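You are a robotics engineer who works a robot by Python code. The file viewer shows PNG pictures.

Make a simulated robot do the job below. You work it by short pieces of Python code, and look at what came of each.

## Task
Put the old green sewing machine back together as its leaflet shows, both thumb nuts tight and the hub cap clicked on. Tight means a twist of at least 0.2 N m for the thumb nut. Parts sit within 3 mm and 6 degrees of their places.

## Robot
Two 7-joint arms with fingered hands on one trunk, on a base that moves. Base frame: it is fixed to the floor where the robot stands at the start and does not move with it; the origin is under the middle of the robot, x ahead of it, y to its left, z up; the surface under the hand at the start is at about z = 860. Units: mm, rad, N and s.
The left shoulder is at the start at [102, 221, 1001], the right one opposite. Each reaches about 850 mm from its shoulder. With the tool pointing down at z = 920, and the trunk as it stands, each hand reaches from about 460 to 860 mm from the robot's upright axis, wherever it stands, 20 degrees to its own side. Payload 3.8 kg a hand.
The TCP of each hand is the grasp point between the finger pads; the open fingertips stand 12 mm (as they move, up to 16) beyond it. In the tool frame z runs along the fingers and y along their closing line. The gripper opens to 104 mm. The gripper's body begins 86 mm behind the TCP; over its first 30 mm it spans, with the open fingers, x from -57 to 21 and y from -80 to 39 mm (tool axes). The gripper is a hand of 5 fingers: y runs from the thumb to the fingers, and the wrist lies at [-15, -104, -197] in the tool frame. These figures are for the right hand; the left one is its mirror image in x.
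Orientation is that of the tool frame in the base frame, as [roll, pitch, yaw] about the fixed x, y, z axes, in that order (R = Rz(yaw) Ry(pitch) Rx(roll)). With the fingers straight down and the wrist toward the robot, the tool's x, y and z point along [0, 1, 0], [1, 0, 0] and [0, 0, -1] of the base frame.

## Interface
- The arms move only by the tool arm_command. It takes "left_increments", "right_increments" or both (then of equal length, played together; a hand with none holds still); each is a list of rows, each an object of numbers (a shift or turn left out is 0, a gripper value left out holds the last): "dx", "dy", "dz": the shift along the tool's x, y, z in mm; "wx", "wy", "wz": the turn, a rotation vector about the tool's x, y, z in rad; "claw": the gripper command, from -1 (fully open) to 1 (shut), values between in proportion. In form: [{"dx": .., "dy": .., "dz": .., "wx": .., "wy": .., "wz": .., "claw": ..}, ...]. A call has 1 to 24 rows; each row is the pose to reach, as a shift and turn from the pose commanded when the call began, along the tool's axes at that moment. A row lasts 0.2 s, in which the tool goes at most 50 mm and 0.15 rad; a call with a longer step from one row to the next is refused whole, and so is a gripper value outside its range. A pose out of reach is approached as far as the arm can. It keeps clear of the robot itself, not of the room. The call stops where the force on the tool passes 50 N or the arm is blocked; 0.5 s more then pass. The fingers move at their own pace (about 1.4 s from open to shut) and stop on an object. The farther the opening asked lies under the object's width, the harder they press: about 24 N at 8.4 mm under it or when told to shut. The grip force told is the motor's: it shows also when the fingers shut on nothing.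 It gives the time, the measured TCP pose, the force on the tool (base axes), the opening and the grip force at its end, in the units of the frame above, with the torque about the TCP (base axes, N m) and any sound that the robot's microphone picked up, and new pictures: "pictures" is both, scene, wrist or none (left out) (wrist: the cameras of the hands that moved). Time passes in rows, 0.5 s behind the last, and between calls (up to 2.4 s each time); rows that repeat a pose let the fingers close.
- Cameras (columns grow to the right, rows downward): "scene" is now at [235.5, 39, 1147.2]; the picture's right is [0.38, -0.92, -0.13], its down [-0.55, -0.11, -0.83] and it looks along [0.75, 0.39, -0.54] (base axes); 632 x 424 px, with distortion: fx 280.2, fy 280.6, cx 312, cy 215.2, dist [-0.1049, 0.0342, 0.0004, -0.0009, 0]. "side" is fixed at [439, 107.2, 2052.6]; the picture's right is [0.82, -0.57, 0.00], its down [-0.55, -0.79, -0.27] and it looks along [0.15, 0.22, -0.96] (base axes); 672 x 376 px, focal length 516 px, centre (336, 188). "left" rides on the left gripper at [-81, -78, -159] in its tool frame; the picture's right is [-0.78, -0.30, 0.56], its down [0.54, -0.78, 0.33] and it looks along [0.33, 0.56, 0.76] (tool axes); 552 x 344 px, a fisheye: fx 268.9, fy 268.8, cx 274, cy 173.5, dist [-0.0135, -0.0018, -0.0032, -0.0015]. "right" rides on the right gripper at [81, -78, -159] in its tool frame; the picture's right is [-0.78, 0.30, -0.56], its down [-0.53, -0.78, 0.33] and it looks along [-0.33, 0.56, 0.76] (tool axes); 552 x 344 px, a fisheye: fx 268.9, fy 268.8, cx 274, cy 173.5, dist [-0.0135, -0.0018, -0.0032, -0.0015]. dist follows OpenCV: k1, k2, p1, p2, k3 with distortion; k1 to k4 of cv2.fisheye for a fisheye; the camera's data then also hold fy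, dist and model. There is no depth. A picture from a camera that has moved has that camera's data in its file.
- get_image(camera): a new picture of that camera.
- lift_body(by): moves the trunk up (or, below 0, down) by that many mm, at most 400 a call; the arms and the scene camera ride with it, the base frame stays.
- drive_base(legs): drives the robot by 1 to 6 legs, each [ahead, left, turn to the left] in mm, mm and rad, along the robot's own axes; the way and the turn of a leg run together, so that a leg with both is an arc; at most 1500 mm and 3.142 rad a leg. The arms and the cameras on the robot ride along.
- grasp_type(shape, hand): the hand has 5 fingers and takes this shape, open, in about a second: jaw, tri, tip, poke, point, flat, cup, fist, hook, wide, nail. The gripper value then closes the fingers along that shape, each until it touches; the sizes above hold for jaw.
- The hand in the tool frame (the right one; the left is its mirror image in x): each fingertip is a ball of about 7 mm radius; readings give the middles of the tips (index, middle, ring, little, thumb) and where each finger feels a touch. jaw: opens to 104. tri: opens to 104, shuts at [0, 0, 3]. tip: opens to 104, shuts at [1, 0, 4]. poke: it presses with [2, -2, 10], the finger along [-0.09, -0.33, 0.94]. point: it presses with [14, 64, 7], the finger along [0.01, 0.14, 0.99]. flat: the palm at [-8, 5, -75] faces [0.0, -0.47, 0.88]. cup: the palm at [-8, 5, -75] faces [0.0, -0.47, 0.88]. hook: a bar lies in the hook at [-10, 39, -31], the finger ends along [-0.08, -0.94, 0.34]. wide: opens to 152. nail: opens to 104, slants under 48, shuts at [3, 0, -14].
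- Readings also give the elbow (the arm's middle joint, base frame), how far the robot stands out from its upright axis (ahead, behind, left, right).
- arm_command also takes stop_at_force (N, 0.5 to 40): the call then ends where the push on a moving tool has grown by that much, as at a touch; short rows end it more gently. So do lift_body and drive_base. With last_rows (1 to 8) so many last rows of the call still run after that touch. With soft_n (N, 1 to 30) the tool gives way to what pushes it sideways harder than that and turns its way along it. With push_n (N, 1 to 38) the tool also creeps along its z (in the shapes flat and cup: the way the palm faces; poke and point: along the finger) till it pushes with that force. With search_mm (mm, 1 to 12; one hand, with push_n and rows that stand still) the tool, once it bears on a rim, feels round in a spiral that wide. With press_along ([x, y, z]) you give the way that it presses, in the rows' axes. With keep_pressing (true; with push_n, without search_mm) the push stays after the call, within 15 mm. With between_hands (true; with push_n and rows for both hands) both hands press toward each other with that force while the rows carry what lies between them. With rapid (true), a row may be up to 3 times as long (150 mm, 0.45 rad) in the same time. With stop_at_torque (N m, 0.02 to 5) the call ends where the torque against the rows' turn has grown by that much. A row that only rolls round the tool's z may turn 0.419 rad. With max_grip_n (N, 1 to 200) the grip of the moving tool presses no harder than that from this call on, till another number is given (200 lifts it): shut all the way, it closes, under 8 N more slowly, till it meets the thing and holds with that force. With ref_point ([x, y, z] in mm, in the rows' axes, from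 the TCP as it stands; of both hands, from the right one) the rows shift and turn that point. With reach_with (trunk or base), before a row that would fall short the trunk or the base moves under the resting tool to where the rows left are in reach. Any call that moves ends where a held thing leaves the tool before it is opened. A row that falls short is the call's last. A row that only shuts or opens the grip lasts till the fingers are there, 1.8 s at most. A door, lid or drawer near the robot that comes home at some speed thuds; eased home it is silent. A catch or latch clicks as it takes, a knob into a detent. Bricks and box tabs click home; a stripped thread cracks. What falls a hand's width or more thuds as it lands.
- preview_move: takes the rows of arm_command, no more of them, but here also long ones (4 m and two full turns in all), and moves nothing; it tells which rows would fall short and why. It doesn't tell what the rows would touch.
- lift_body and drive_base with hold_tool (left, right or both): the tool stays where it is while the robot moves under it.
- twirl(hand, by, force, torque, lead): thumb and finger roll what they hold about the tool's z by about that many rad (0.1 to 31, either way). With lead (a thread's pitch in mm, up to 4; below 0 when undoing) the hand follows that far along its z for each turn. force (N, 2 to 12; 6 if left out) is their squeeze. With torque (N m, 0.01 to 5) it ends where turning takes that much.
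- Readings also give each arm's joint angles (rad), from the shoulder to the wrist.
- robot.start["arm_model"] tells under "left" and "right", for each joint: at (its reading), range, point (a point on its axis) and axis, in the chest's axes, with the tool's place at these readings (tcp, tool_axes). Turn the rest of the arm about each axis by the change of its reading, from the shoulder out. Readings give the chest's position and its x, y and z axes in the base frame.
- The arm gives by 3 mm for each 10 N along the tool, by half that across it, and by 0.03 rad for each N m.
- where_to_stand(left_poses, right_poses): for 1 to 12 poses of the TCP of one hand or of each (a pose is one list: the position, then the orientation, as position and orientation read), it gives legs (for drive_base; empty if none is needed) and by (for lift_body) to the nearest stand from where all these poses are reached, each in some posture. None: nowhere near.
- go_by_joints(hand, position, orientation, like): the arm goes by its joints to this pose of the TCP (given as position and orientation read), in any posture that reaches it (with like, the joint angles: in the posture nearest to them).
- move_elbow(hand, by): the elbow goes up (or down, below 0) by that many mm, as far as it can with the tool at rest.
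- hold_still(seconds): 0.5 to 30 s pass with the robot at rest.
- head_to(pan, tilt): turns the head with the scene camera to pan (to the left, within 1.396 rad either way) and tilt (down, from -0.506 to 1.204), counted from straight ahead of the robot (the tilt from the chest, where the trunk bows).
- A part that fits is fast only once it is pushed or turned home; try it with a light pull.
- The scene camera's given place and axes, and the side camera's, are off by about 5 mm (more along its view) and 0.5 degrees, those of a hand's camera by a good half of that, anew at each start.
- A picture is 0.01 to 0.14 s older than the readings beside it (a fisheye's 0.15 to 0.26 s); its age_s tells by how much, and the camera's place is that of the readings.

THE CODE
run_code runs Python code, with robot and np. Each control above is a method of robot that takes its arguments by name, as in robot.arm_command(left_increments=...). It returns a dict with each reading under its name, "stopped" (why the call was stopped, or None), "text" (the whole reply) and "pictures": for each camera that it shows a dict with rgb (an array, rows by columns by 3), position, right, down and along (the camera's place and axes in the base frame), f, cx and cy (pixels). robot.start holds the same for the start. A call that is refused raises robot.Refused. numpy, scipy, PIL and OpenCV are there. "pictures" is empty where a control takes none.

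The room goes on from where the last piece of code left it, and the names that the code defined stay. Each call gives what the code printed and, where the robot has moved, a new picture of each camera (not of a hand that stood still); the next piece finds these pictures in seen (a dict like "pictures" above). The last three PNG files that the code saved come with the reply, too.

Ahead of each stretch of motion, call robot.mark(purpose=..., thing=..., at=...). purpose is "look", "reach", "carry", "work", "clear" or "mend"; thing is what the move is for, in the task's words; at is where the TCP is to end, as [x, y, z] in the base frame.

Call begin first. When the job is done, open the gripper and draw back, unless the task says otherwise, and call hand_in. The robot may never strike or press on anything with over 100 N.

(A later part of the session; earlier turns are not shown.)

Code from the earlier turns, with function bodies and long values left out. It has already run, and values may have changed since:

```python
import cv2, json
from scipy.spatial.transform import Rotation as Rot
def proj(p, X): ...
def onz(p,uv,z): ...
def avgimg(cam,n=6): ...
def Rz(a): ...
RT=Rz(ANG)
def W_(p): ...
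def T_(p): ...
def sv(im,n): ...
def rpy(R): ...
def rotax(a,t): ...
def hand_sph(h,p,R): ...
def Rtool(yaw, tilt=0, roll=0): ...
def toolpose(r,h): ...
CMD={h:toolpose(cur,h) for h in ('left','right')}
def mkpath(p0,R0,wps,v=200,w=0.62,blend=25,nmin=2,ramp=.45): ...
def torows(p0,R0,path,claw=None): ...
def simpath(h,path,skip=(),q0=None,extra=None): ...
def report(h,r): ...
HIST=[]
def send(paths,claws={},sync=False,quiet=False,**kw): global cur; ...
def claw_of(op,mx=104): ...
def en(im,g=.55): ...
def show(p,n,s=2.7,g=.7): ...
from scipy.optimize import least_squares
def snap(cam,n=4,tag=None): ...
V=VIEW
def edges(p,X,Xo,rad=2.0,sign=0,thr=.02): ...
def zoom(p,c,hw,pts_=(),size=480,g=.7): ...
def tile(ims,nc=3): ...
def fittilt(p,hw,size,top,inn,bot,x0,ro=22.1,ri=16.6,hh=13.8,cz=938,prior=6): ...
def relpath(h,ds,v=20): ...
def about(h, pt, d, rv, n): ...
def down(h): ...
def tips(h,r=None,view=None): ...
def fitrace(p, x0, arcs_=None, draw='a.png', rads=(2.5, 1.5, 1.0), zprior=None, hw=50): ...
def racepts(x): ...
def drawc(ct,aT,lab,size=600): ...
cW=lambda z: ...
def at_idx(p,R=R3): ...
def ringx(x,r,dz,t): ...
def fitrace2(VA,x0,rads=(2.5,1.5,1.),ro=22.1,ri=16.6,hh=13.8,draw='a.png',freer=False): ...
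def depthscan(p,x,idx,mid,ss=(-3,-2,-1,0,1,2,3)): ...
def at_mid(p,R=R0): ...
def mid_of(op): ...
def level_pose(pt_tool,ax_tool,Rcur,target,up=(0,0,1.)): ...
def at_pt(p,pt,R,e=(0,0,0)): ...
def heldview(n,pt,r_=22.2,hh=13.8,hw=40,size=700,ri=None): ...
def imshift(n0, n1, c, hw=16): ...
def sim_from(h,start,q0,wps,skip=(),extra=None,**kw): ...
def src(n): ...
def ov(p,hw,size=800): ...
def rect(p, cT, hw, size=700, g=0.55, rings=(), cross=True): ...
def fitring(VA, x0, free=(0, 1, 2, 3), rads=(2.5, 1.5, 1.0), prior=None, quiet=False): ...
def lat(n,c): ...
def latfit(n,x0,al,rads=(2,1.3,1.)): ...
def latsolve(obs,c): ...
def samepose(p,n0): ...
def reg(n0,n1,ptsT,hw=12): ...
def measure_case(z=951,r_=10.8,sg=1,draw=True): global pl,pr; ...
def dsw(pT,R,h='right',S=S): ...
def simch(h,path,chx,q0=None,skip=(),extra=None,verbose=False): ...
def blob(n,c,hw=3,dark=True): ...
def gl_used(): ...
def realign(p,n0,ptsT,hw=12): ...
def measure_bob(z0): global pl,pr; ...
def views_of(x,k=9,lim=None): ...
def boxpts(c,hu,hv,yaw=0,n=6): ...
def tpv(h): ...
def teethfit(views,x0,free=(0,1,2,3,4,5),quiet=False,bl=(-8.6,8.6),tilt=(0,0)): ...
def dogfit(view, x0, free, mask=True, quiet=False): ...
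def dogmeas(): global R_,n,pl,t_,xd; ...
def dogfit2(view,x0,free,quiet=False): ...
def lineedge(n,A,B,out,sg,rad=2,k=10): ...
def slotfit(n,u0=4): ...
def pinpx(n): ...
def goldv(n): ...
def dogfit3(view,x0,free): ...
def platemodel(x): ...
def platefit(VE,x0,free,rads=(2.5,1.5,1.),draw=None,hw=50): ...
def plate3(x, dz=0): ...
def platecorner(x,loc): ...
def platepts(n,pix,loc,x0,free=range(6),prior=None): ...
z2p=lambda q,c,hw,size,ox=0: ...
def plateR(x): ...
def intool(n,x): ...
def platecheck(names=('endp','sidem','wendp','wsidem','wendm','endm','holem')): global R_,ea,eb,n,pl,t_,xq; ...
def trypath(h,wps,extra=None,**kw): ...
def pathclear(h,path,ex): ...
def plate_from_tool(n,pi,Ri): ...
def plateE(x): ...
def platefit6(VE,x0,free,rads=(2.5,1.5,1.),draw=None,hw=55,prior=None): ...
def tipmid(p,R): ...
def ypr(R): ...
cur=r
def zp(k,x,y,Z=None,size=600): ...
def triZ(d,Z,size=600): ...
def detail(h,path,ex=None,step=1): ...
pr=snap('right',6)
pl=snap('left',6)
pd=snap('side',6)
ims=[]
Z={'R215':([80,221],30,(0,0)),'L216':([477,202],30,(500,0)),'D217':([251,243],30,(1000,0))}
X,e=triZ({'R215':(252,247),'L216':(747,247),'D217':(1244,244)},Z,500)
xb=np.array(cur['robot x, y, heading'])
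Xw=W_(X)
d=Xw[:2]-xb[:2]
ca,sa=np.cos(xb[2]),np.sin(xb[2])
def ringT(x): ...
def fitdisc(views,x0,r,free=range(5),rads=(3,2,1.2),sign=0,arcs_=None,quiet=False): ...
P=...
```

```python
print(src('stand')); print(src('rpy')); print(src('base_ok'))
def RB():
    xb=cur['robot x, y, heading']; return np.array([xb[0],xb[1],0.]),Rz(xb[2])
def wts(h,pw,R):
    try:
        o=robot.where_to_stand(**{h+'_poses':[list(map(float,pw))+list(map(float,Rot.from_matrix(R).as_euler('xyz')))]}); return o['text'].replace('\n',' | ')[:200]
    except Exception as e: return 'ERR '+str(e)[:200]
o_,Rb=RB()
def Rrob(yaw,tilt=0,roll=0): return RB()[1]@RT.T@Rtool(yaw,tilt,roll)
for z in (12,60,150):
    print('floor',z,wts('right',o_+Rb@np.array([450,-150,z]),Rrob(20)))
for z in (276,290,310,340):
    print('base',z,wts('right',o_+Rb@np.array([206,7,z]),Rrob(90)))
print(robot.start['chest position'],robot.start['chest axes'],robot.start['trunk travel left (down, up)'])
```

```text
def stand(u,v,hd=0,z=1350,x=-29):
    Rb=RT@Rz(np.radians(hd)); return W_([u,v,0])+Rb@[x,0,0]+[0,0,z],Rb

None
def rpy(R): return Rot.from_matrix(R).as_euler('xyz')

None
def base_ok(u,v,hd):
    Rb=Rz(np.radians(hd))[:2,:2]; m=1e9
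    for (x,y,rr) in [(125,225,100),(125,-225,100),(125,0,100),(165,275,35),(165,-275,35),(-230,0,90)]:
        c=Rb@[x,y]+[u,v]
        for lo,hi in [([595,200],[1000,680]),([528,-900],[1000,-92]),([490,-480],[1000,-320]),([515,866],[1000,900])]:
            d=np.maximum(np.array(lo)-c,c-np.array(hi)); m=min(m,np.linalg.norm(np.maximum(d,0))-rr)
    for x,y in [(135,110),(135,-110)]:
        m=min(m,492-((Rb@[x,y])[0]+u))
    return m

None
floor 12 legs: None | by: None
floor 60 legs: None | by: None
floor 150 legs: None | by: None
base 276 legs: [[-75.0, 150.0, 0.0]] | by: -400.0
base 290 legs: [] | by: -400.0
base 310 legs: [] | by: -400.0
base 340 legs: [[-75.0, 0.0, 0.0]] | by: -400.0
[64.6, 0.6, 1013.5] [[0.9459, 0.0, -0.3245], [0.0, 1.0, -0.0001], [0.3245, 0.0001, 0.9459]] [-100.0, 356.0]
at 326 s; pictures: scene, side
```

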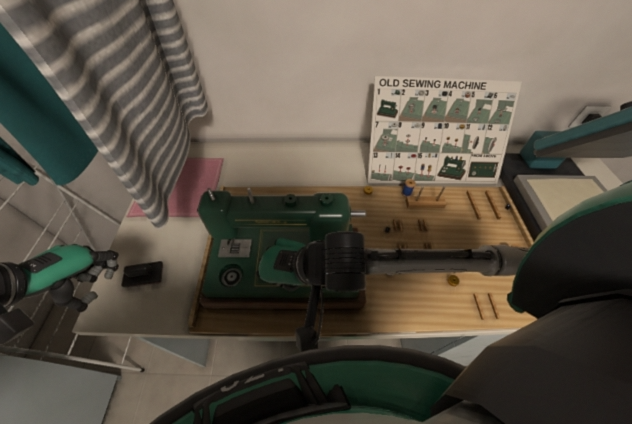

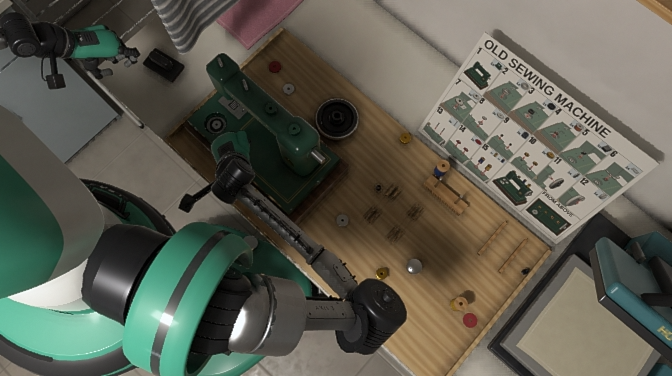

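```python
pr=snap('right',4); samepose(pr,'R211'); print(imshift('R215',pr['name'],[80,221],12))
sv(np.hstack([zoom(V['R211'],[60,221],60,[],800),zoom(pr,[60,221],60,[],800)]),'cov1.png')
ks=[k for k in V if k[0] in 'RLD' and int(k[1:])<30]; print([(k,T_(np.array(V[k]['position'])).round().tolist()) for k in ks])
print([(round(h['clock'],1),h['robot x, y, heading'],h['chest position'][2]) for i,h in enumerate(HIST) if i==0 or h['robot x, y, heading']!=HIST[i-1]['robot x, y, heading'] and np.linalg.norm(np.array(h['robot x, y, heading'])-HIST[i-1]['robot x, y, heading'])>3 or abs(h['chest position'][2]-HIST[i-1]['chest position'][2])>10])
```

```text
view R218
(0.9943327000971557, array([-0.08, -0.04]))
[('D0', [453.0, 8.0, 2055.0]), ('L0', [337.0, 317.0, 1449.0]), ('R0', [400.0, 10.0, 1420.0]), ('L3', [337.0, 317.0, 1449.0]), ('R3', [400.0, 11.0, 1419.0]), ('R4', [448.0, 432.0, 1419.0]), ('R5', [608.0, 578.0, 1419.0]), ('L5', [389.0, 801.0, 1450.0]), ('R6', [643.0, 402.0, 1335.0]), ('R7', [727.0, 231.0, 1329.0]), ('R8', [728.0, 234.0, 1172.0]), ('R9', [728.0, 234.0, 1087.0]), ('R11', [725.0, 232.0, 1051.0]), ('R12', [492.0, 606.0, 1173.0]), ('L13', [410.0, 721.0, 1172.0]), ('R15', [772.0, 422.0, 1163.0]), ('L16', [486.0, 521.0, 1147.0]), ('L17', [580.0, 423.0, 1097.0]), ('L18', [580.0, 420.0, 1047.0]), ('L19', [581.0, 421.0, 1071.0]), ('L20', [610.0, 413.0, 1120.0]), ('L21', [611.0, 412.0, 1115.0]), ('D23', [453.0, 8.0, 2055.0]), ('L24', [582.0, 382.0, 1127.0]), ('D26', [453.0, 8.0, 2055.0]), ('L27', [581.0, 382.0, 1123.0]), ('L28', [582.0, 375.0, 1121.0]), ('D29', [453.0, 8.0, 2055.0])]
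[(17.0, [194.1, 403.5, 0.571], 1349.3), (187.8, [194.1, 403.4, 0.571], 1384.4), (263.6, [194.1, 403.5, 0.571], 1324.8), (288.1, [194.1, 403.5, 0.571], 1382.6)]
at 329 s; pictures: cov1.png
```

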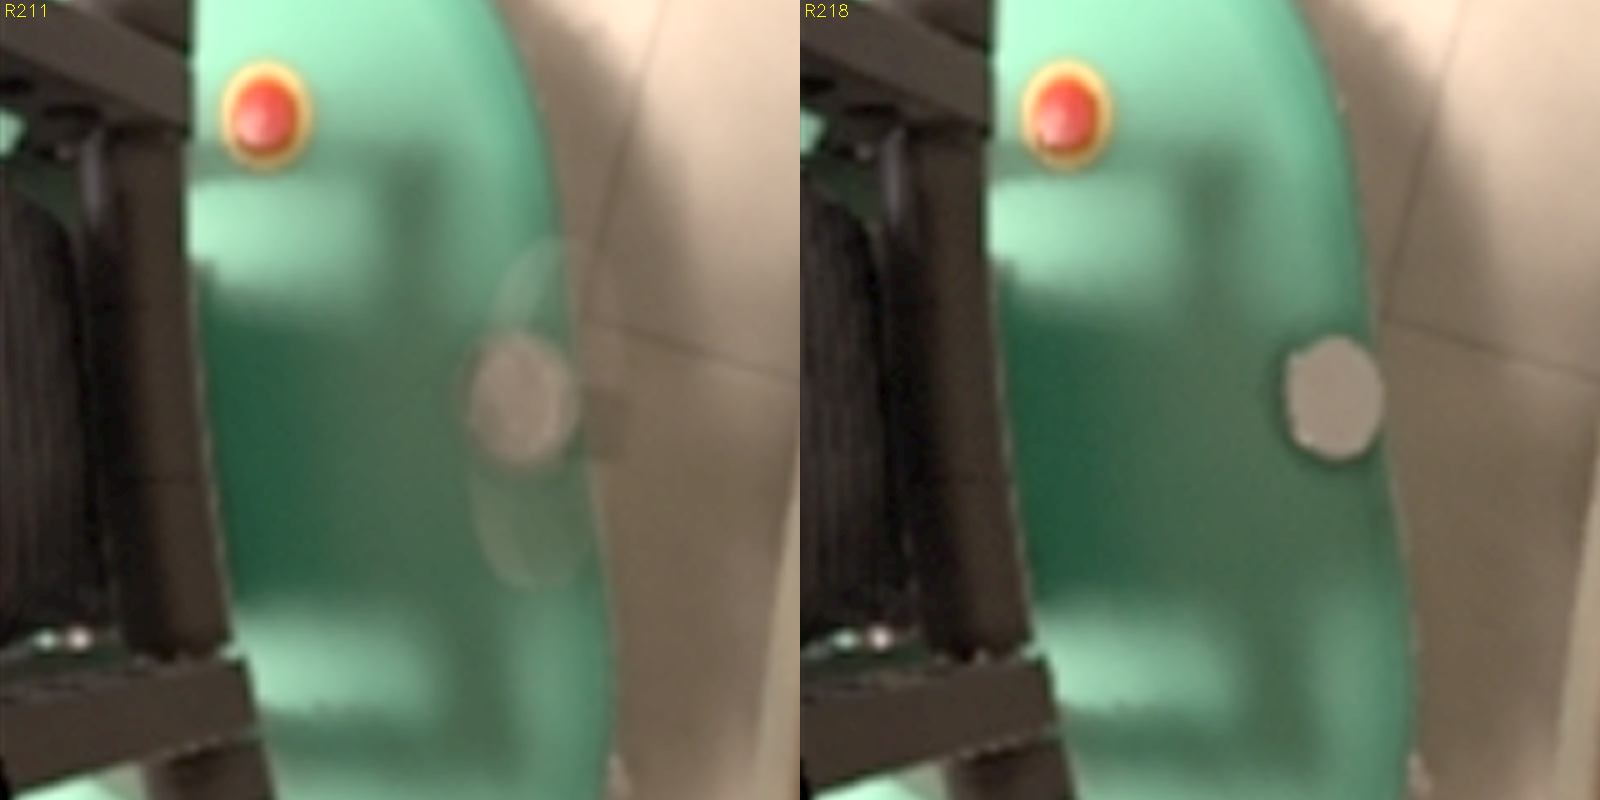

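```python
import time
def ok_(h,pr_,R):
    o=robot.where_to_stand(**{h+'_poses':[list(map(float,o_+Rb@np.array(pr_,float)))+list(map(float,rpy(R)))]})
    return 'X' if o['legs'] is None else ('Y%d'%o['by'] if len(o['legs'])==0 else 'm%d,%d'%tuple(o['legs'][0][:2]))
t0=time.time()
for yaw in (60,90,120,150,180):
    print(yaw,[(tl,ok_('right',[206,7,274],Rrob(yaw,tl))) for tl in (-15,0,15,30)],round(time.time()-t0))
pv=robot.preview_move(right_increments=torows(*CMD['right'],[(o_+Rb@np.array([206,7,274.]),Rrob(90))])); print(pv['text'])
```

```text
60 [(-15, 'm-75,150'), (0, 'm-75,150'), (15, 'm-75,150'), (30, 'm0,225')] 2
90 [(-15, 'm-75,150'), (0, 'm-75,150'), (15, 'm-75,150'), (30, 'm0,225')] 3
120 [(-15, 'm-75,150'), (0, 'm-75,150'), (15, 'm0,225'), (30, 'm75,300')] 5
150 [(-15, 'm0,225'), (0, 'm0,225'), (15, 'm75,300'), (30, 'm75,300')] 6
180 [(-15, 'm0,225'), (0, 'm0,225'), (15, 'm75,300'), (30, 'm75,300')] 7
right hand would fall short: row 1 (row 1: the arm is stretched; short by 332.0 mm and 0.314 rad; no clear posture reaches the last pose from here; with reach_with the robot looks for a place from which the rows are in reach)
right fingertips at the last pose, as now bent (base frame): [[359.0, 525.0, 271.0], [371.0, 525.0, 333.0], [387.0, 532.0, 339.0], [396.0, 538.0, 345.0], [367.0, 520.0, 272.0]]
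at 334 s; pictures: scene, side
```

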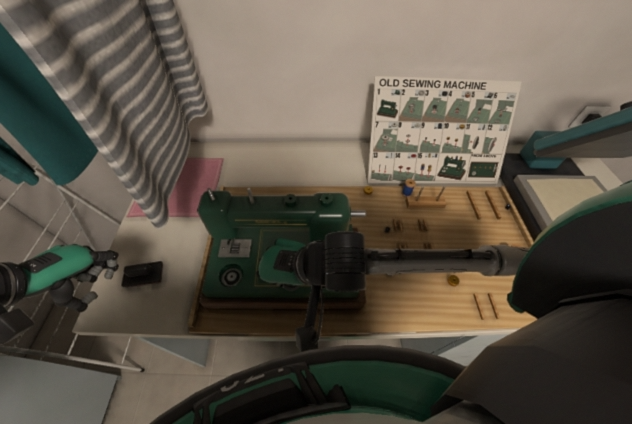

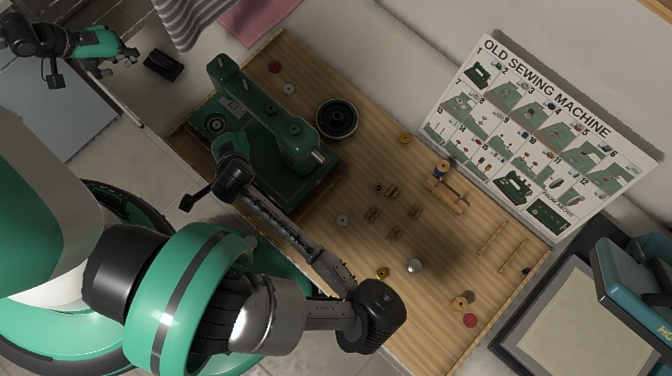

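```python
def lowest(h,xy,R,lo=230,hi=310,it=5):
    f=lambda z:ok_(h,[xy[0],xy[1],z],R)[0]=='Y'
    if not f(hi):
        hi2=[z for z in (hi-15,hi-25) if f(z)]
        if not hi2: return None
        hi=hi2[-1]
    for i in range(it):
        m=(lo+hi)/2
        if f(m): hi=m
        else: lo=m
    return round(hi)
for xy in ((206,7),(206,-60),(230,7),(290,7),(290,-100)):
    print(xy,[(yw,tl,lowest('right',xy,Rrob(yw,tl))) for yw,tl in ((90,0),(90,15),(120,0),(70,15))])
```

```text
(206, 7) [(90, 0, 278), (90, 15, 278), (120, 0, 276), (70, 15, 278)]
(206, -60) [(90, 0, 285), (90, 15, 278), (120, 0, 276), (70, 15, 278)]
(230, 7) [(90, 0, 278), (90, 15, 278), (120, 0, 280), (70, 15, 278)]
(290, 7) [(90, 0, 278), (90, 15, 298), (120, 0, 305), (70, 15, 278)]
(290, -100) [(90, 0, 255), (90, 15, 232), (120, 0, 262), (70, 15, 232)]
at 356 s; pictures: scene, side
```

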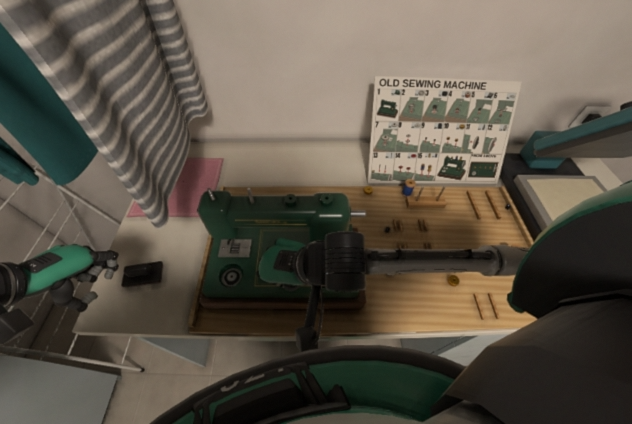

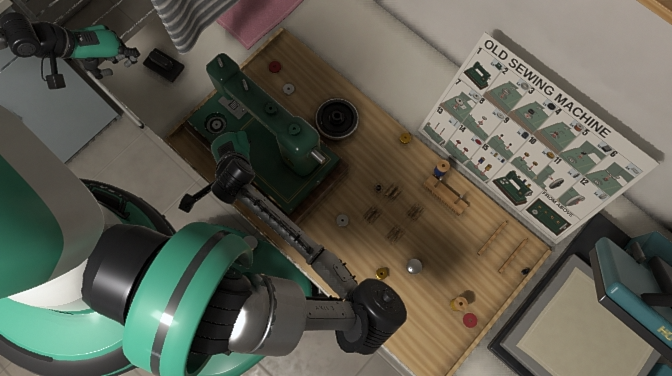

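```python
o_,Rb=RB()
robot.mark(purpose='mend',thing='round cover',at=(o_+Rb@np.array([206-300,7,276.])).tolist())
r=robot.drive_base(legs=[[-300,0,0]],stop_at_force=15); cur=r; HIST.append(r)
for h in ('left','right'): CMD[h]=toolpose(r,h); report(h,r)
print(r['robot x, y, heading'],r['clock'])
pr=snap('right',4); pl=snap('left',4)
print(imshift('R218',pr['name'],[80,221],10))
sv(np.hstack([zoom(pr,[80,221],40,[],600),zoom(pl,[477,202],40,[],600)]),'cov1.png')
```

```text
left t=362.9 T [ 256.59  628.97 1026.6 ] yaw -19.8 z [ 0. -0. -1.] F [-0.03  0.31  1.  ] Tq [0.04 0.   0.  ] open 27.1 grip 0.1 stop: None | cmd-meas [0. 0. 0.] 0.0
right t=362.9 T [288.44 300.34 986.  ] yaw 71.1 z [ 0.17 -0.07 -0.98] F [0.43 0.11 0.3 ] Tq [-0.02 -0.01 -0.01] open 0.0 grip 9.0 stop: None | cmd-meas [0. 0. 0.] 0.0
[-55.3, 242.7, 0.572] 362.9
view R219
view L220
(0.9813656016629247, array([-0.22, -0.04]))
at 365 s; pictures: scene, right, left, side, cov1.png
```

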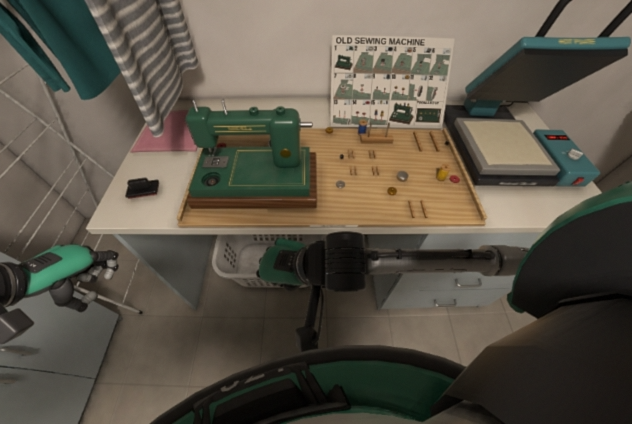

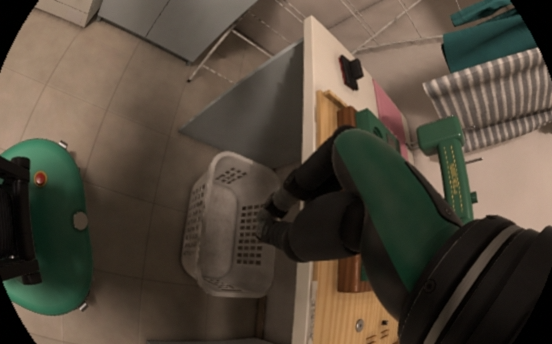

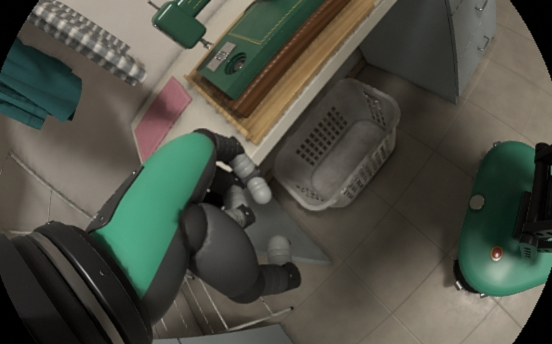

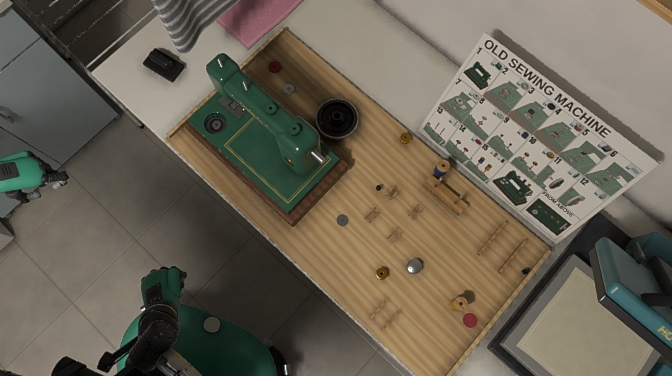

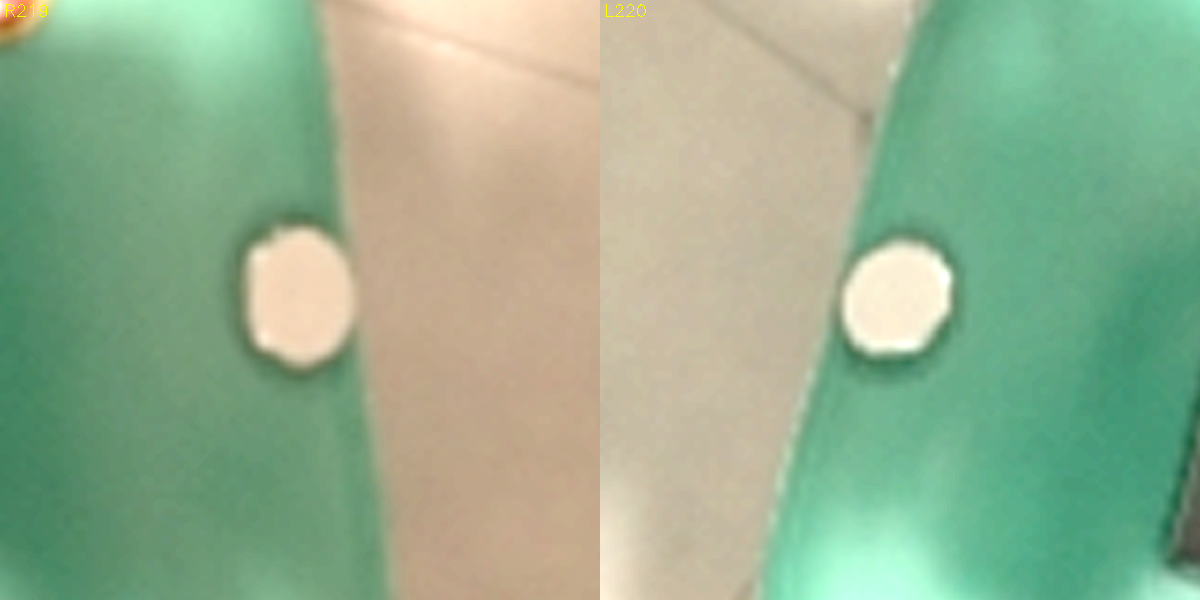

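```python
show(V['R219'],'a1.png',2.4,.6)
for px in ((188,60),(97,17),(190,79),(180,131)): print(px,T_(onz(V['R219'],np.array(px,float),0.)).round())
print(T_(np.array(cur['left_elbow'])),T_(np.array(cur['right_elbow'])),cur['stands out'])
```

```text
(188, 60) [ 470. 1325.    0.]
(97, 17) [-126. 1311.    0.]
(190, 79) [ 519. 1207.    0.]
(180, 131) [547. 885.   0.]
[-136.82  743.01 1338.3 ] [ 226.25 -119.01 1186.6 ] [431.0, 361.0, 579.0, 490.0]
at 365 s; pictures: a1.png
```

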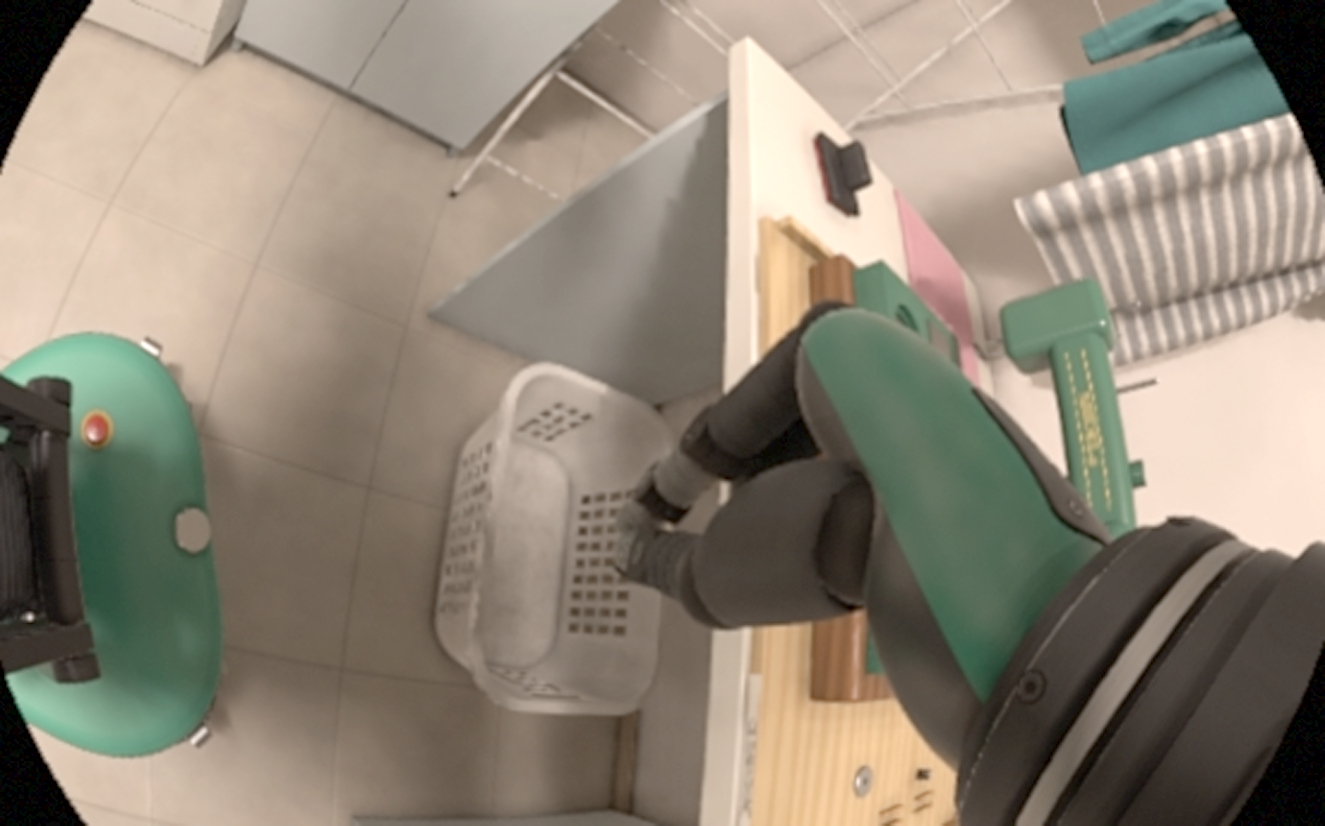

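```python
r=robot.grasp_type(shape='tri',hand='right'); cur=r; HIST.append(r); print(r['right_fingertips'],r['right_opening'])
r=robot.lift_body(by=-400); cur=r; HIST.append(r)
for h in ('left','right'): CMD[h]=toolpose(r,h); report(h,r)
o_,Rb=RB(); B_=lambda p:Rb.T@(np.array(p,float)-o_)
print('chest',B_(r['chest position']),Rb.T@np.array(r['chest axes']).T,r['trunk travel left (down, up)'],r['stands out'])
for h in ('left','right'): print(h,B_(r[h+'_position']),B_(r[h+'_elbow']),r[h+'_joint angles'])
pr=snap('right',4); pl=snap('left',4)
sv(np.vstack([en(cv2.resize(q_['rgb'],None,fx=2.2,fy=2.2,interpolation=cv2.INTER_CUBIC),.55) for q_ in (pr,pl)]),'cov1.png')
```

```text
[[8.2, 52.6, 5.0], [-8.9, 56.1, 4.1], [-24.2, -6.6, -57.5], [-36.3, -6.9, -65.1], [0.1, -56.2, 2.4]] 96.3
left t=373.6 T [257.31 629.42 619.1 ] yaw -19.9 z [-0.02 -0.01 -1.  ] F [-0.01 -0.51 -0.4 ] Tq [-0.02 -0.03  0.  ] open 27.1 grip 0.1 stop: None | cmd-meas [0. 0. 0.] 0.0
    {'the right hand was carried 26.0 mm aside': ''}
right t=373.6 T [265.16 292.2  523.6 ] yaw 71.9 z [-0.01 -0.13 -0.99] F [-0.53 -0.08 -0.5 ] Tq [-0.01 -0.02  0.01] open 96.2 grip 0.0 stop: None | cmd-meas [0. 0. 0.] 0.0
    {'the right hand was carried 26.0 mm aside': ''}
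chest [ 89.14   2.67 954.3 ] [[ 0.91 -0.    0.41]
 [ 0.    1.    0.  ]
 [-0.41 -0.    0.91]] [-52.0, 404.0] [433.0, 361.0, 566.0, 479.0]
left [371.82 269.77 619.1 ] [ 130.36  489.2  1057.5 ] [0.548, 2.058, -0.843, 2.512, 0.937, -0.154, 0.457]
right [264.04 -49.86 523.6 ] [  80.51 -416.59  724.2 ] [0.129, 0.81, -0.901, 2.519, 0.047, -1.185, 0.248]
view R221
view L222
at 377 s; pictures: scene, right, left, side, cov1.png
```

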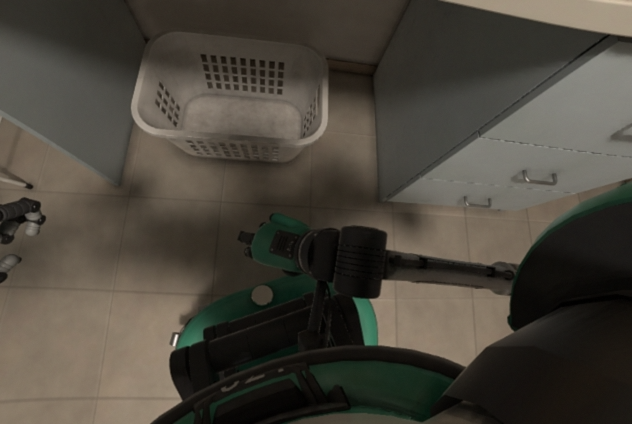

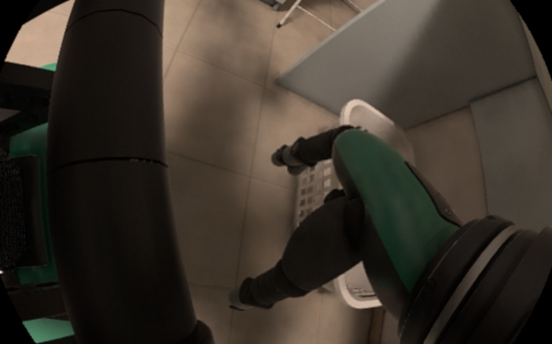

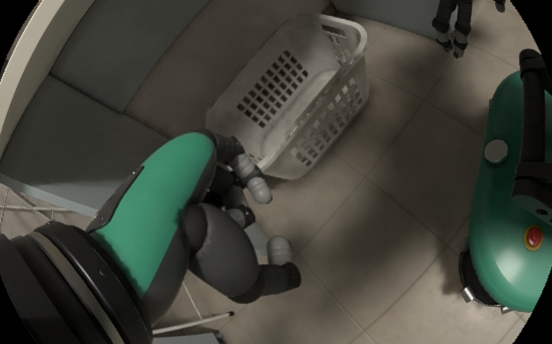

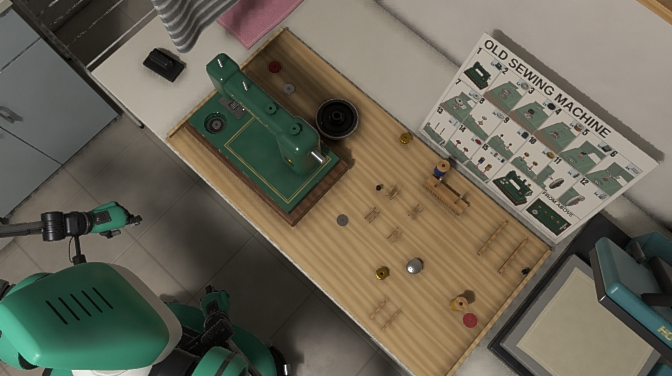

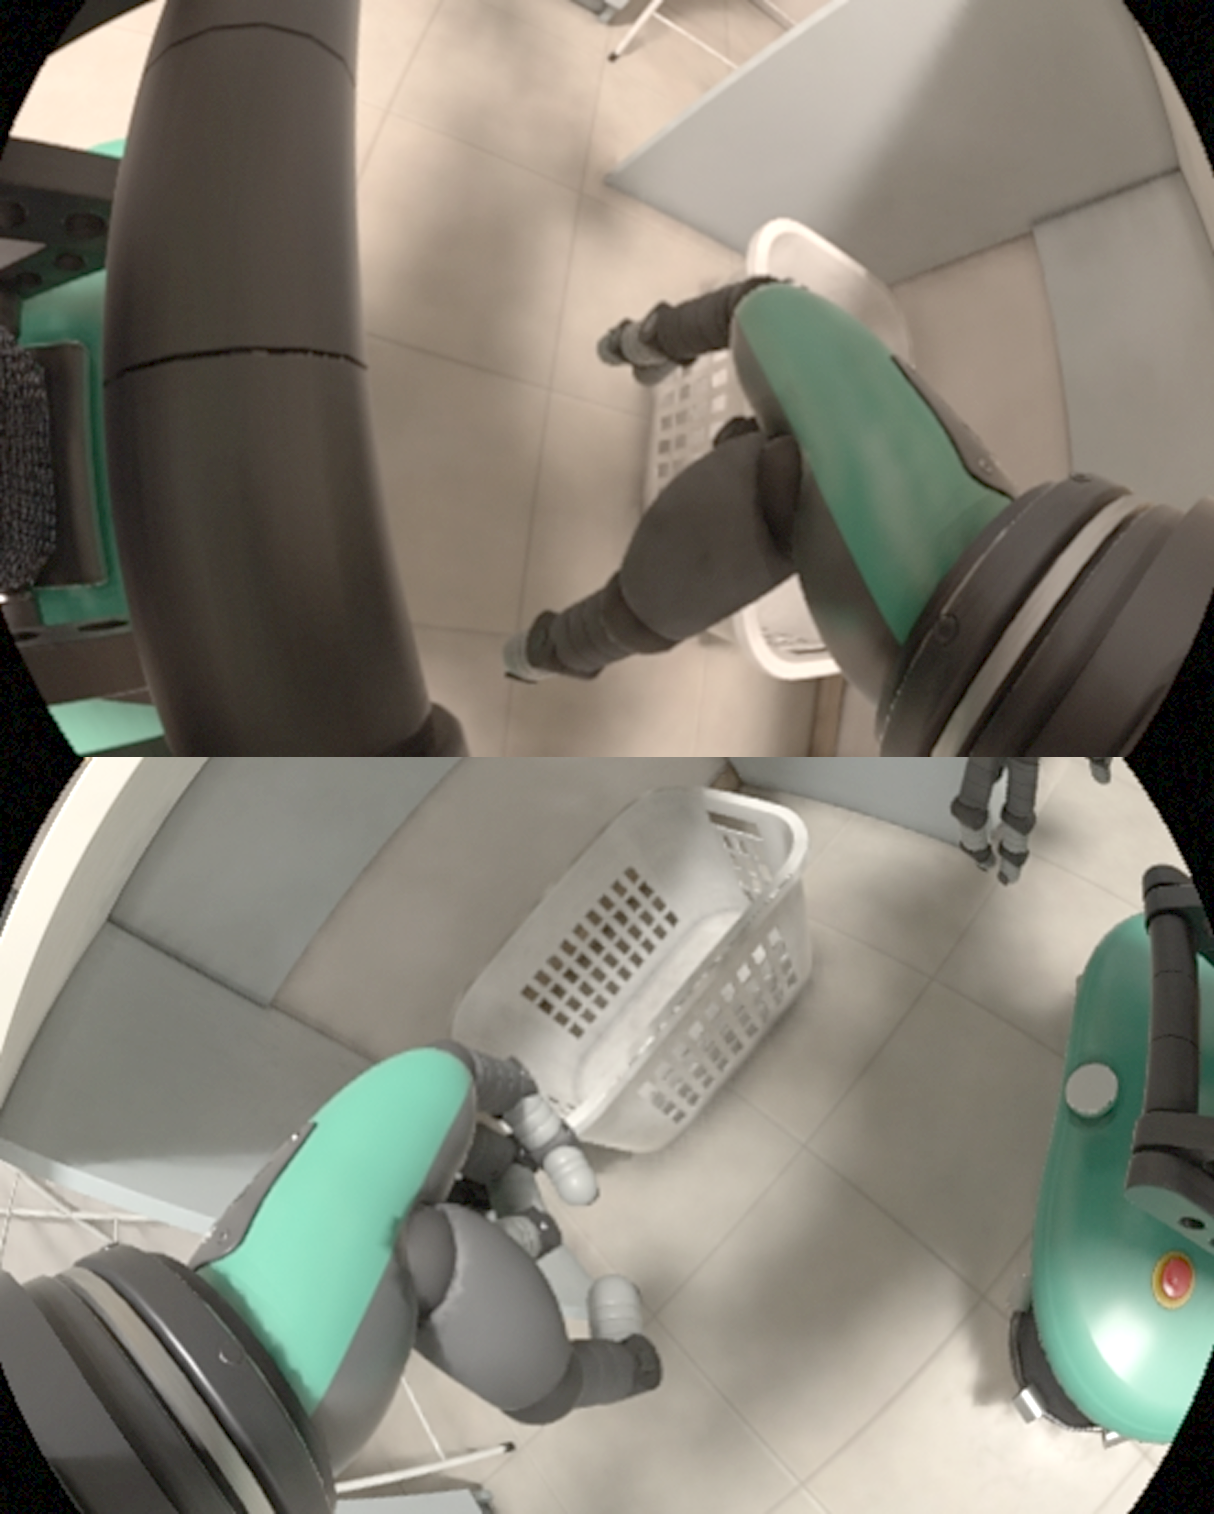

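```python
ps=snap('scene',6); ns=ps['name']
Z={ns:([262,295],25,(0,0)),'L222':([496,152],25,(600,0))}
X,e=triZ({ns:(300,300),'L222':(900,300)},Z,600); print(X,e,B_(W_(X)))
xd,P=fitdisc([ns,'L222'],[*X,-5,20],26.4,sign=-1); print(B_(W_(xd[:3])),Rb.T@RT@ringT(xd)[:,2])
sv(tile([zoom(V[k],Z[k][0],25,[P],600) for k in Z],2),'cov1.png')
sv(np.hstack([zoom(ps,[270,330],110,[],800,.5),zoom(V['L222'],[490,140],110,[],800,.5)]),'cov2.png')
for k in (ns,'L222','R221'): print(k,B_(V[k]['position']))
```

```text
view S223
[187.63 324.6  271.12] [[0.0, 0.2], [-0.1, -0.1]] [202.23   7.07 271.12]
[188.84 324.99 276.15  -6.33  19.86] n 141 med 0.19 normal [0.34 0.1  0.93]
[203.5    7.02 276.15] [ 0.35 -0.02  0.93]
S223 [ 231.92  -24.38 1014.72]
L222 [262.76 257.17 782.77]
R221 [159.6  -42.78 690.65]
at 380 s; pictures: cov1.png, cov2.png
```

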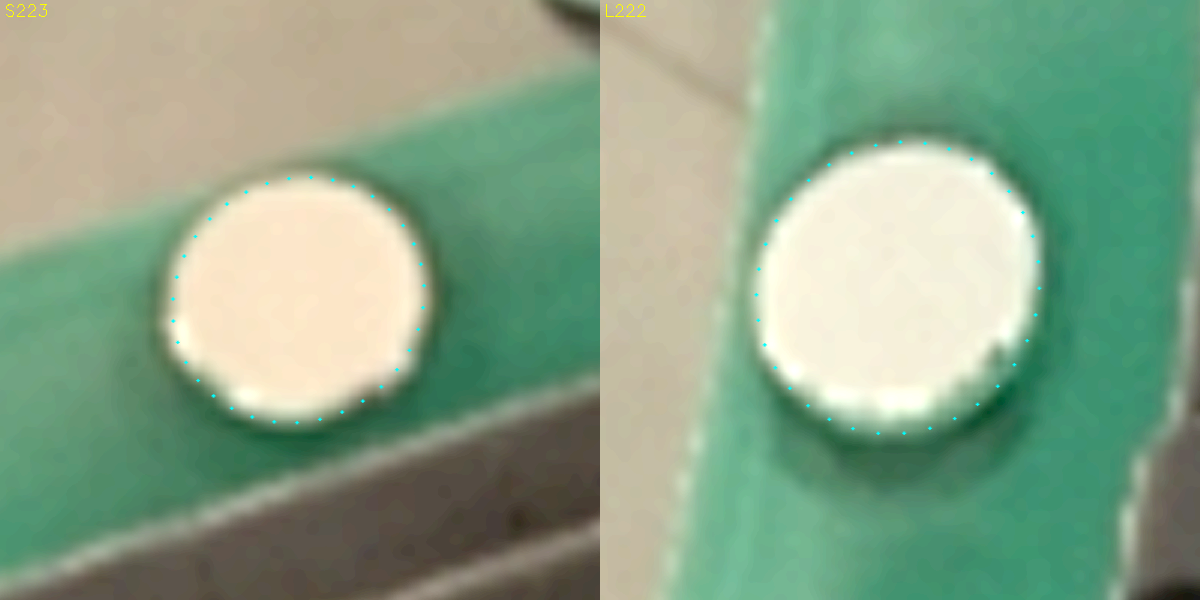

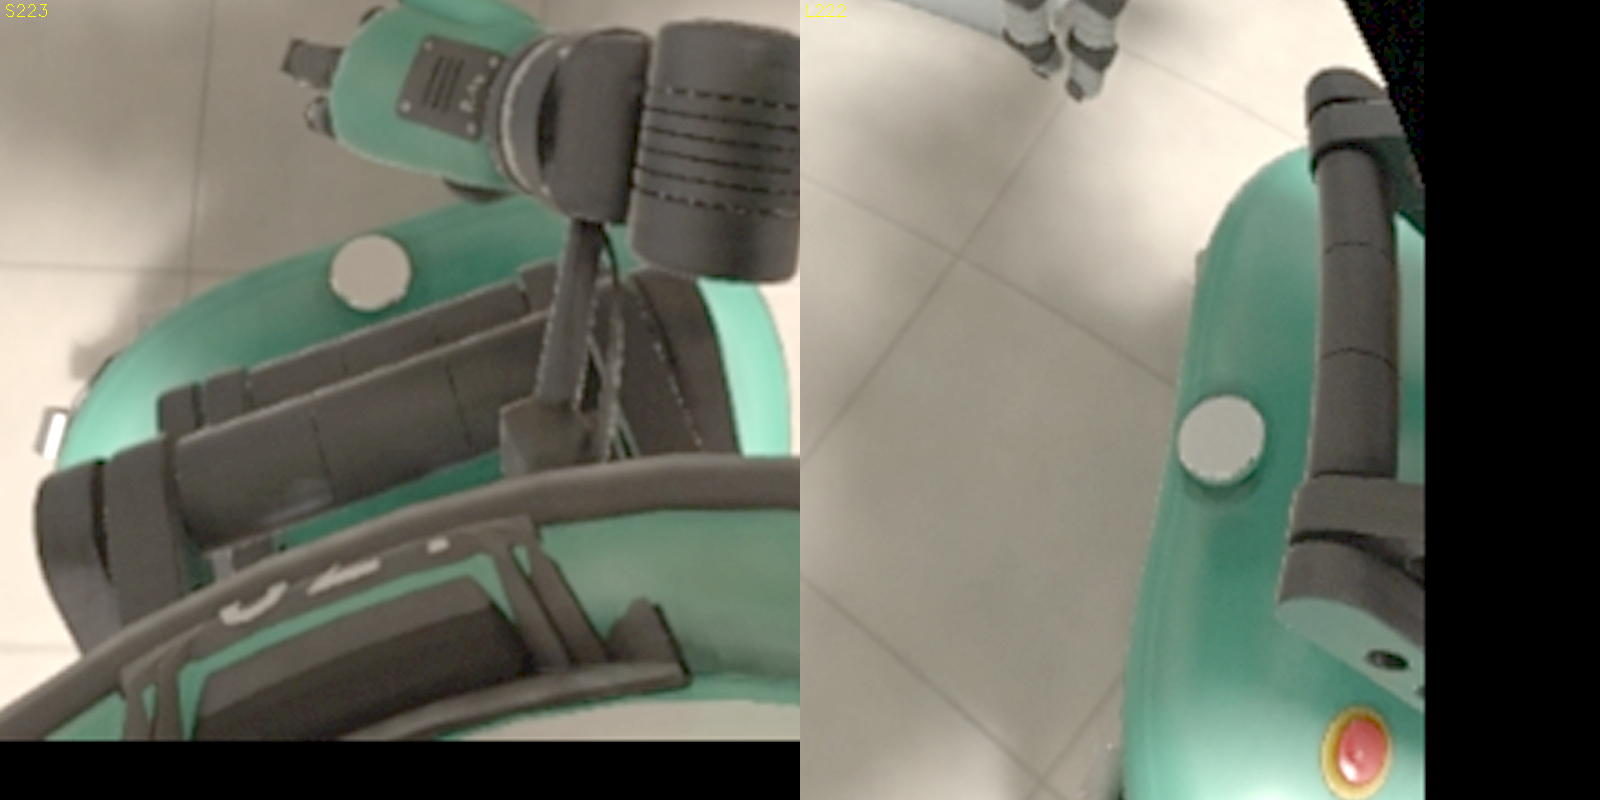

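```python
Z={ns:([270,330],110,(0,0)),'L222':([490,140],110,(800,0))}
for a,b in (((346,381),(1357,350)),((440,350),(1357,245)),((250,402),(1355,478))):
    X,e=triZ({ns:a,'L222':b},Z,800); print(B_(W_(X)).round(),e)
def RW(p): return o_+Rb@np.array(p,float)
def pvw(h,path):
    idx=np.unique(np.linspace(0,len(path)-1,min(24,len(path))).round().astype(int))
    return robot.preview_move(**{h+'_increments':torows(*CMD[h],[path[i] for i in idx])})['text']
for tl in (22,15):
    Rg=Rrob(90,tl); ax=Rb.T@Rg[:,2]; print(ax)
    g=np.array([203,7,274.])
    tcp=RW(g)-Rg@np.array([-1.5,0,3.6])
    path=mkpath(*CMD['right'],[(RW([320,-30,480]),Rrob(75,tl)),(tcp-Rg[:,2]*90,Rg),(tcp-Rg[:,2]*20,Rg)],v=120,w=.5,blend=25)
    path+= [(tcp-Rg[:,2]*d,Rg) for d in (10,5,3,1,0,-1,-2)]
    print(len(path),pvw('right',path)); simpath('right',path)
```

```text
[162.  29. 431.] [[-0.1, -1.9], [1.2, 0.5]]
[161. -24. 429.] [[-0.2, -1.9], [1.3, 0.5]]
[162.  81. 431.] [[0.0, 1.3], [-0.7, -0.4]]
[-0.37  0.   -0.93]
25 right hand would fall short: row 22, 23, 24 (row 22: the arm would meet the robot's body; short by 3.0 mm and 0.0 rad; no clear posture reaches the last pose from here; it does with the base -100.0 mm ahead and 0.0 to the left; with reach_with the robot looks for a place from which the rows are in reach)
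right fingertips at the last pose, as now bent (base frame): [[71.0, 399.0, 275.0], [83.0, 410.0, 268.0], [151.0, 374.0, 317.0], [162.0, 381.0, 318.0], [141.0, 307.0, 274.0]]
 sim right rows 25 ik False hand (140.7, 'table', 0, 5) arm (154.7, 'table', 11, 5) jmargin 0.01 elbow [250.   7. 661.] q [ 0.47  0.42 -1.15  1.32  1.2  -0.77 -1.05]
[-0.26  0.   -0.97]
24 right hand would fall short: row 23, 24 (row 23: the arm would meet the robot's body; short by 3.0 mm and 0.0 rad; no clear posture reaches the last pose from here; it does with the base -100.0 mm ahead and 0.0 to the left; with reach_with the robot looks for a place from which the rows are in reach)
right fingertips at the last pose, as now bent (base frame): [[70.0, 399.0, 274.0], [84.0, 410.0, 268.0], [146.0, 371.0, 322.0], [157.0, 378.0, 325.0], [141.0, 306.0, 274.0]]
 sim right rows 24 ik False hand (146.5, 'table', 0, 5) arm (159.9, 'table', 11, 5) jmargin 0.01 elbow [249.  -8. 666.] q [ 0.46  0.47 -1.2   1.41  1.08 -0.65 -0.98]
at 383 s; pictures: scene, side
```

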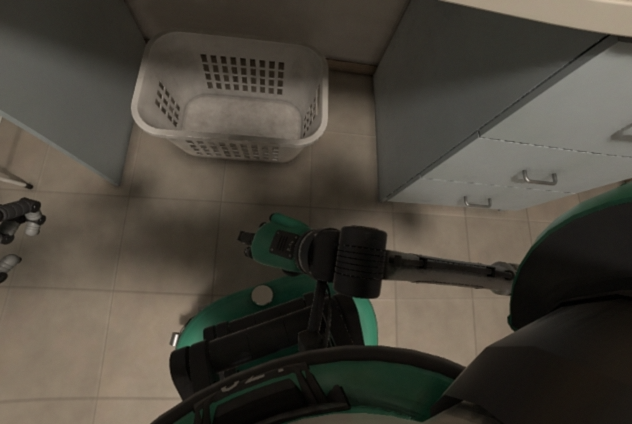

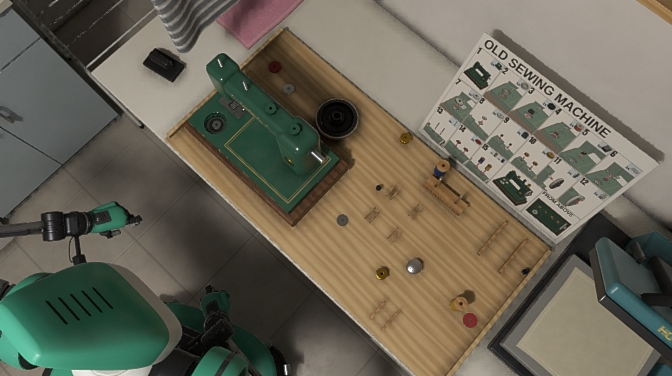

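```python
def Rlean(yaw,tl,side=0): return Rb@rotax([0,1,0],np.radians(tl))@rotax([1,0,0],np.radians(side))@RT.T@Rtool(yaw)
Rg=Rlean(97,21.5); TRI=np.array([-.3,0,3.6])
tcp=RW([202.6,7,273.6])-Rg@TRI
pR=mkpath(*CMD['right'],[(RW([325,-35,490]),Rlean(70,15)),(tcp-Rg[:,2]*130+Rb@[15,0,0],Rg),(tcp-Rg[:,2]*28,Rg)],v=130,w=.5,blend=25)
print(len(pR),pvw('right',pR))
def bars(h,path):
    out=[]
    for p,R in path:
        s=hand_sph(h,p,R); q=(s[:,:3]-o_)@Rb; d=[np.sqrt((q[:,0]-bx)**2+(q[:,2]-bz)**2+np.maximum(np.abs(q[:,1])-128,0)**2)-s[:,3]-br for bx,bz,br in ((162,420,18),(165,600,20))]
        out.append((int(d[0].min()),int(d[1].min())))
    return out
print(bars('right',pR+[(tcp,Rg)]))
Rl=Rrob(-85,0)
pL=mkpath(*CMD['left'],[(RW([350,235,450]),Rrob(-70,0)),(RW([318,205,345]),Rl)],v=130,w=.5,blend=25)
print(len(pL),pvw('left',pL)); print(bars('left',pL))
print(pvw('right',[(tcp-Rg[:,2]*130+Rb@[15,0,0],Rg)]+[(tcp-Rg[:,2]*d,Rg) for d in (28,3,2,1,0,-1,-2,-3)]))
```

```text
16 every row is in reach
right fingertips at the last pose, as now bent (base frame): [[76.0, 401.0, 305.0], [87.0, 413.0, 297.0], [160.0, 383.0, 344.0], [170.0, 391.0, 345.0], [156.0, 317.0, 298.0]]
[(132, 52), (134, 54), (140, 56), (147, 64), (155, 75), (150, 75), (134, 64), (119, 55), (104, 50), (86, 49), (71, 48), (61, 47), (57, 52), (52, 63), (45, 72), (39, 76), (12, 98)]
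14 every row is in reach
left fingertips at the last pose, as now bent (base frame): [[111.0, 571.0, 358.0], [104.0, 597.0, 391.0], [115.0, 609.0, 399.0], [124.0, 617.0, 406.0], [85.0, 604.0, 359.0]]
[(303, 201), (291, 189), (274, 174), (257, 160), (242, 149), (223, 140), (206, 135), (190, 132), (174, 130), (160, 130), (148, 132), (137, 137), (129, 142), (127, 144)]
right hand would fall short: row 9 (row 9: the arm would meet the robot's body; short by 4.0 mm and 0.0 rad; no clear posture reaches the last pose from here; it does with the base -100.0 mm ahead and 0.0 to the left; with reach_with the robot looks for a place from which the rows are in reach)
right fingertips at the last pose, as now bent (base frame): [[66.0, 395.0, 276.0], [78.0, 407.0, 268.0], [150.0, 377.0, 315.0], [160.0, 385.0, 317.0], [147.0, 311.0, 270.0]]
at 385 s; pictures: scene, side
```

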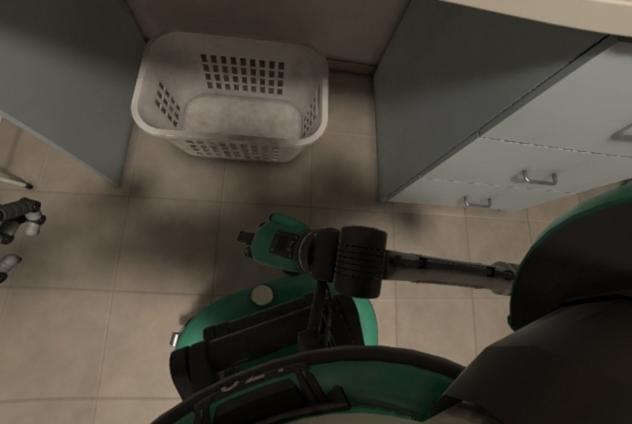

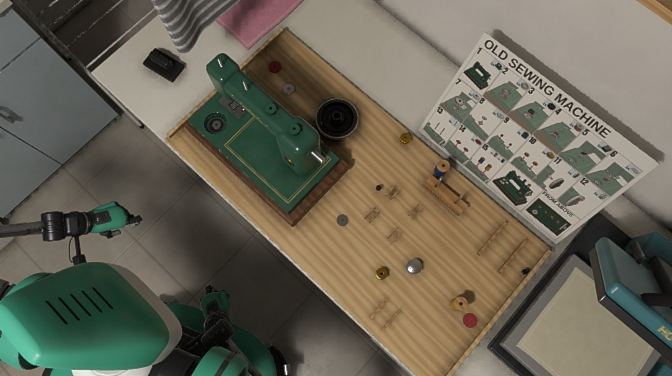

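```python
robot.mark(purpose='mend',thing='round cover',at=tcp.tolist())
cl=list(np.linspace(claw_of(96),claw_of(72),6))
r=send({'right':pR,'left':pL},{'right':cl})
if not r['stopped']: CMD['right']=pR[-1]; CMD['left']=pL[-1]
print(r['right_fingertips'],r['right_joint angles'],B_(r['chest position']))
pr=snap('right',6); pl=snap('left',6); nr_,nl=pr['name'],pl['name']
x1,P1=fitdisc([nr_],xd,26.35,rads=(6,4,2,1.2),sign=-1); x2,P2=fitdisc([nl],xd,26.35,rads=(6,4,2,1.2),sign=-1); print(B_(W_(x1[:3])),B_(W_(x2[:3])))
tp=tips('right',view=nr_)[[0,1,4]]@RT.T
sv(np.hstack([zoom(V[k],proj(V[k],W_(xd[:3]+[0,0,10])),hw,[P,tp],800) for k,hw,P in ((nr_,75,P1),(nl,55,P2))]),'cov1.png')
```

```text
right t=389.8 T [196.42 326.79 302.  ] yaw 116.6 z [-0.35 -0.12 -0.93] F [0.41 0.01 0.3 ] Tq [-0.02  0.02  0.01] open 73.3 grip 0.1 stop: None | cmd-meas [2.22 1.7  1.11] 0.47
    {"left joints allow a turn about the tool's z of": [3.491, -1.396], "right joints allow a turn about the tool's z of": [0.698, -2.269]}
left t=389.8 T [226.47 552.86 341.8 ] yaw -65.0 z [-0.  0. -1.] F [-0.03  0.31 -0.2 ] Tq [ 0.03 -0.02  0.05] open 27.2 grip 0.0 stop: None | cmd-meas [ 2.37 -2.69  3.2 ] 0.19
    {"left joints allow a turn about the tool's z of": [3.491, -1.396], "right joints allow a turn about the tool's z of": [0.698, -2.269]}
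[[8.5, 43.2, 4.3], [-9.7, 42.5, 4.5], [-24.2, -7.2, -55.2], [-35.9, -7.8, -60.6], [0.3, -43.2, 2.8]] [0.478, 0.422, -1.093, 1.381, 1.216, -0.911, -1.136] [ 87.72   2.51 955.9 ]
view R224
view L225
[189.41 322.19 280.81   3.4   25.88] n 66 med 0.17 normal [ 0.44 -0.05  0.9 ]
[184.01 346.33 297.32 -14.04  31.45] n 39 med 0.17 normal [0.52 0.21 0.83]
[203.08   4.19 280.81] [206.26  28.73 297.32]
at 390 s; pictures: scene, right, left, side, cov1.png
```

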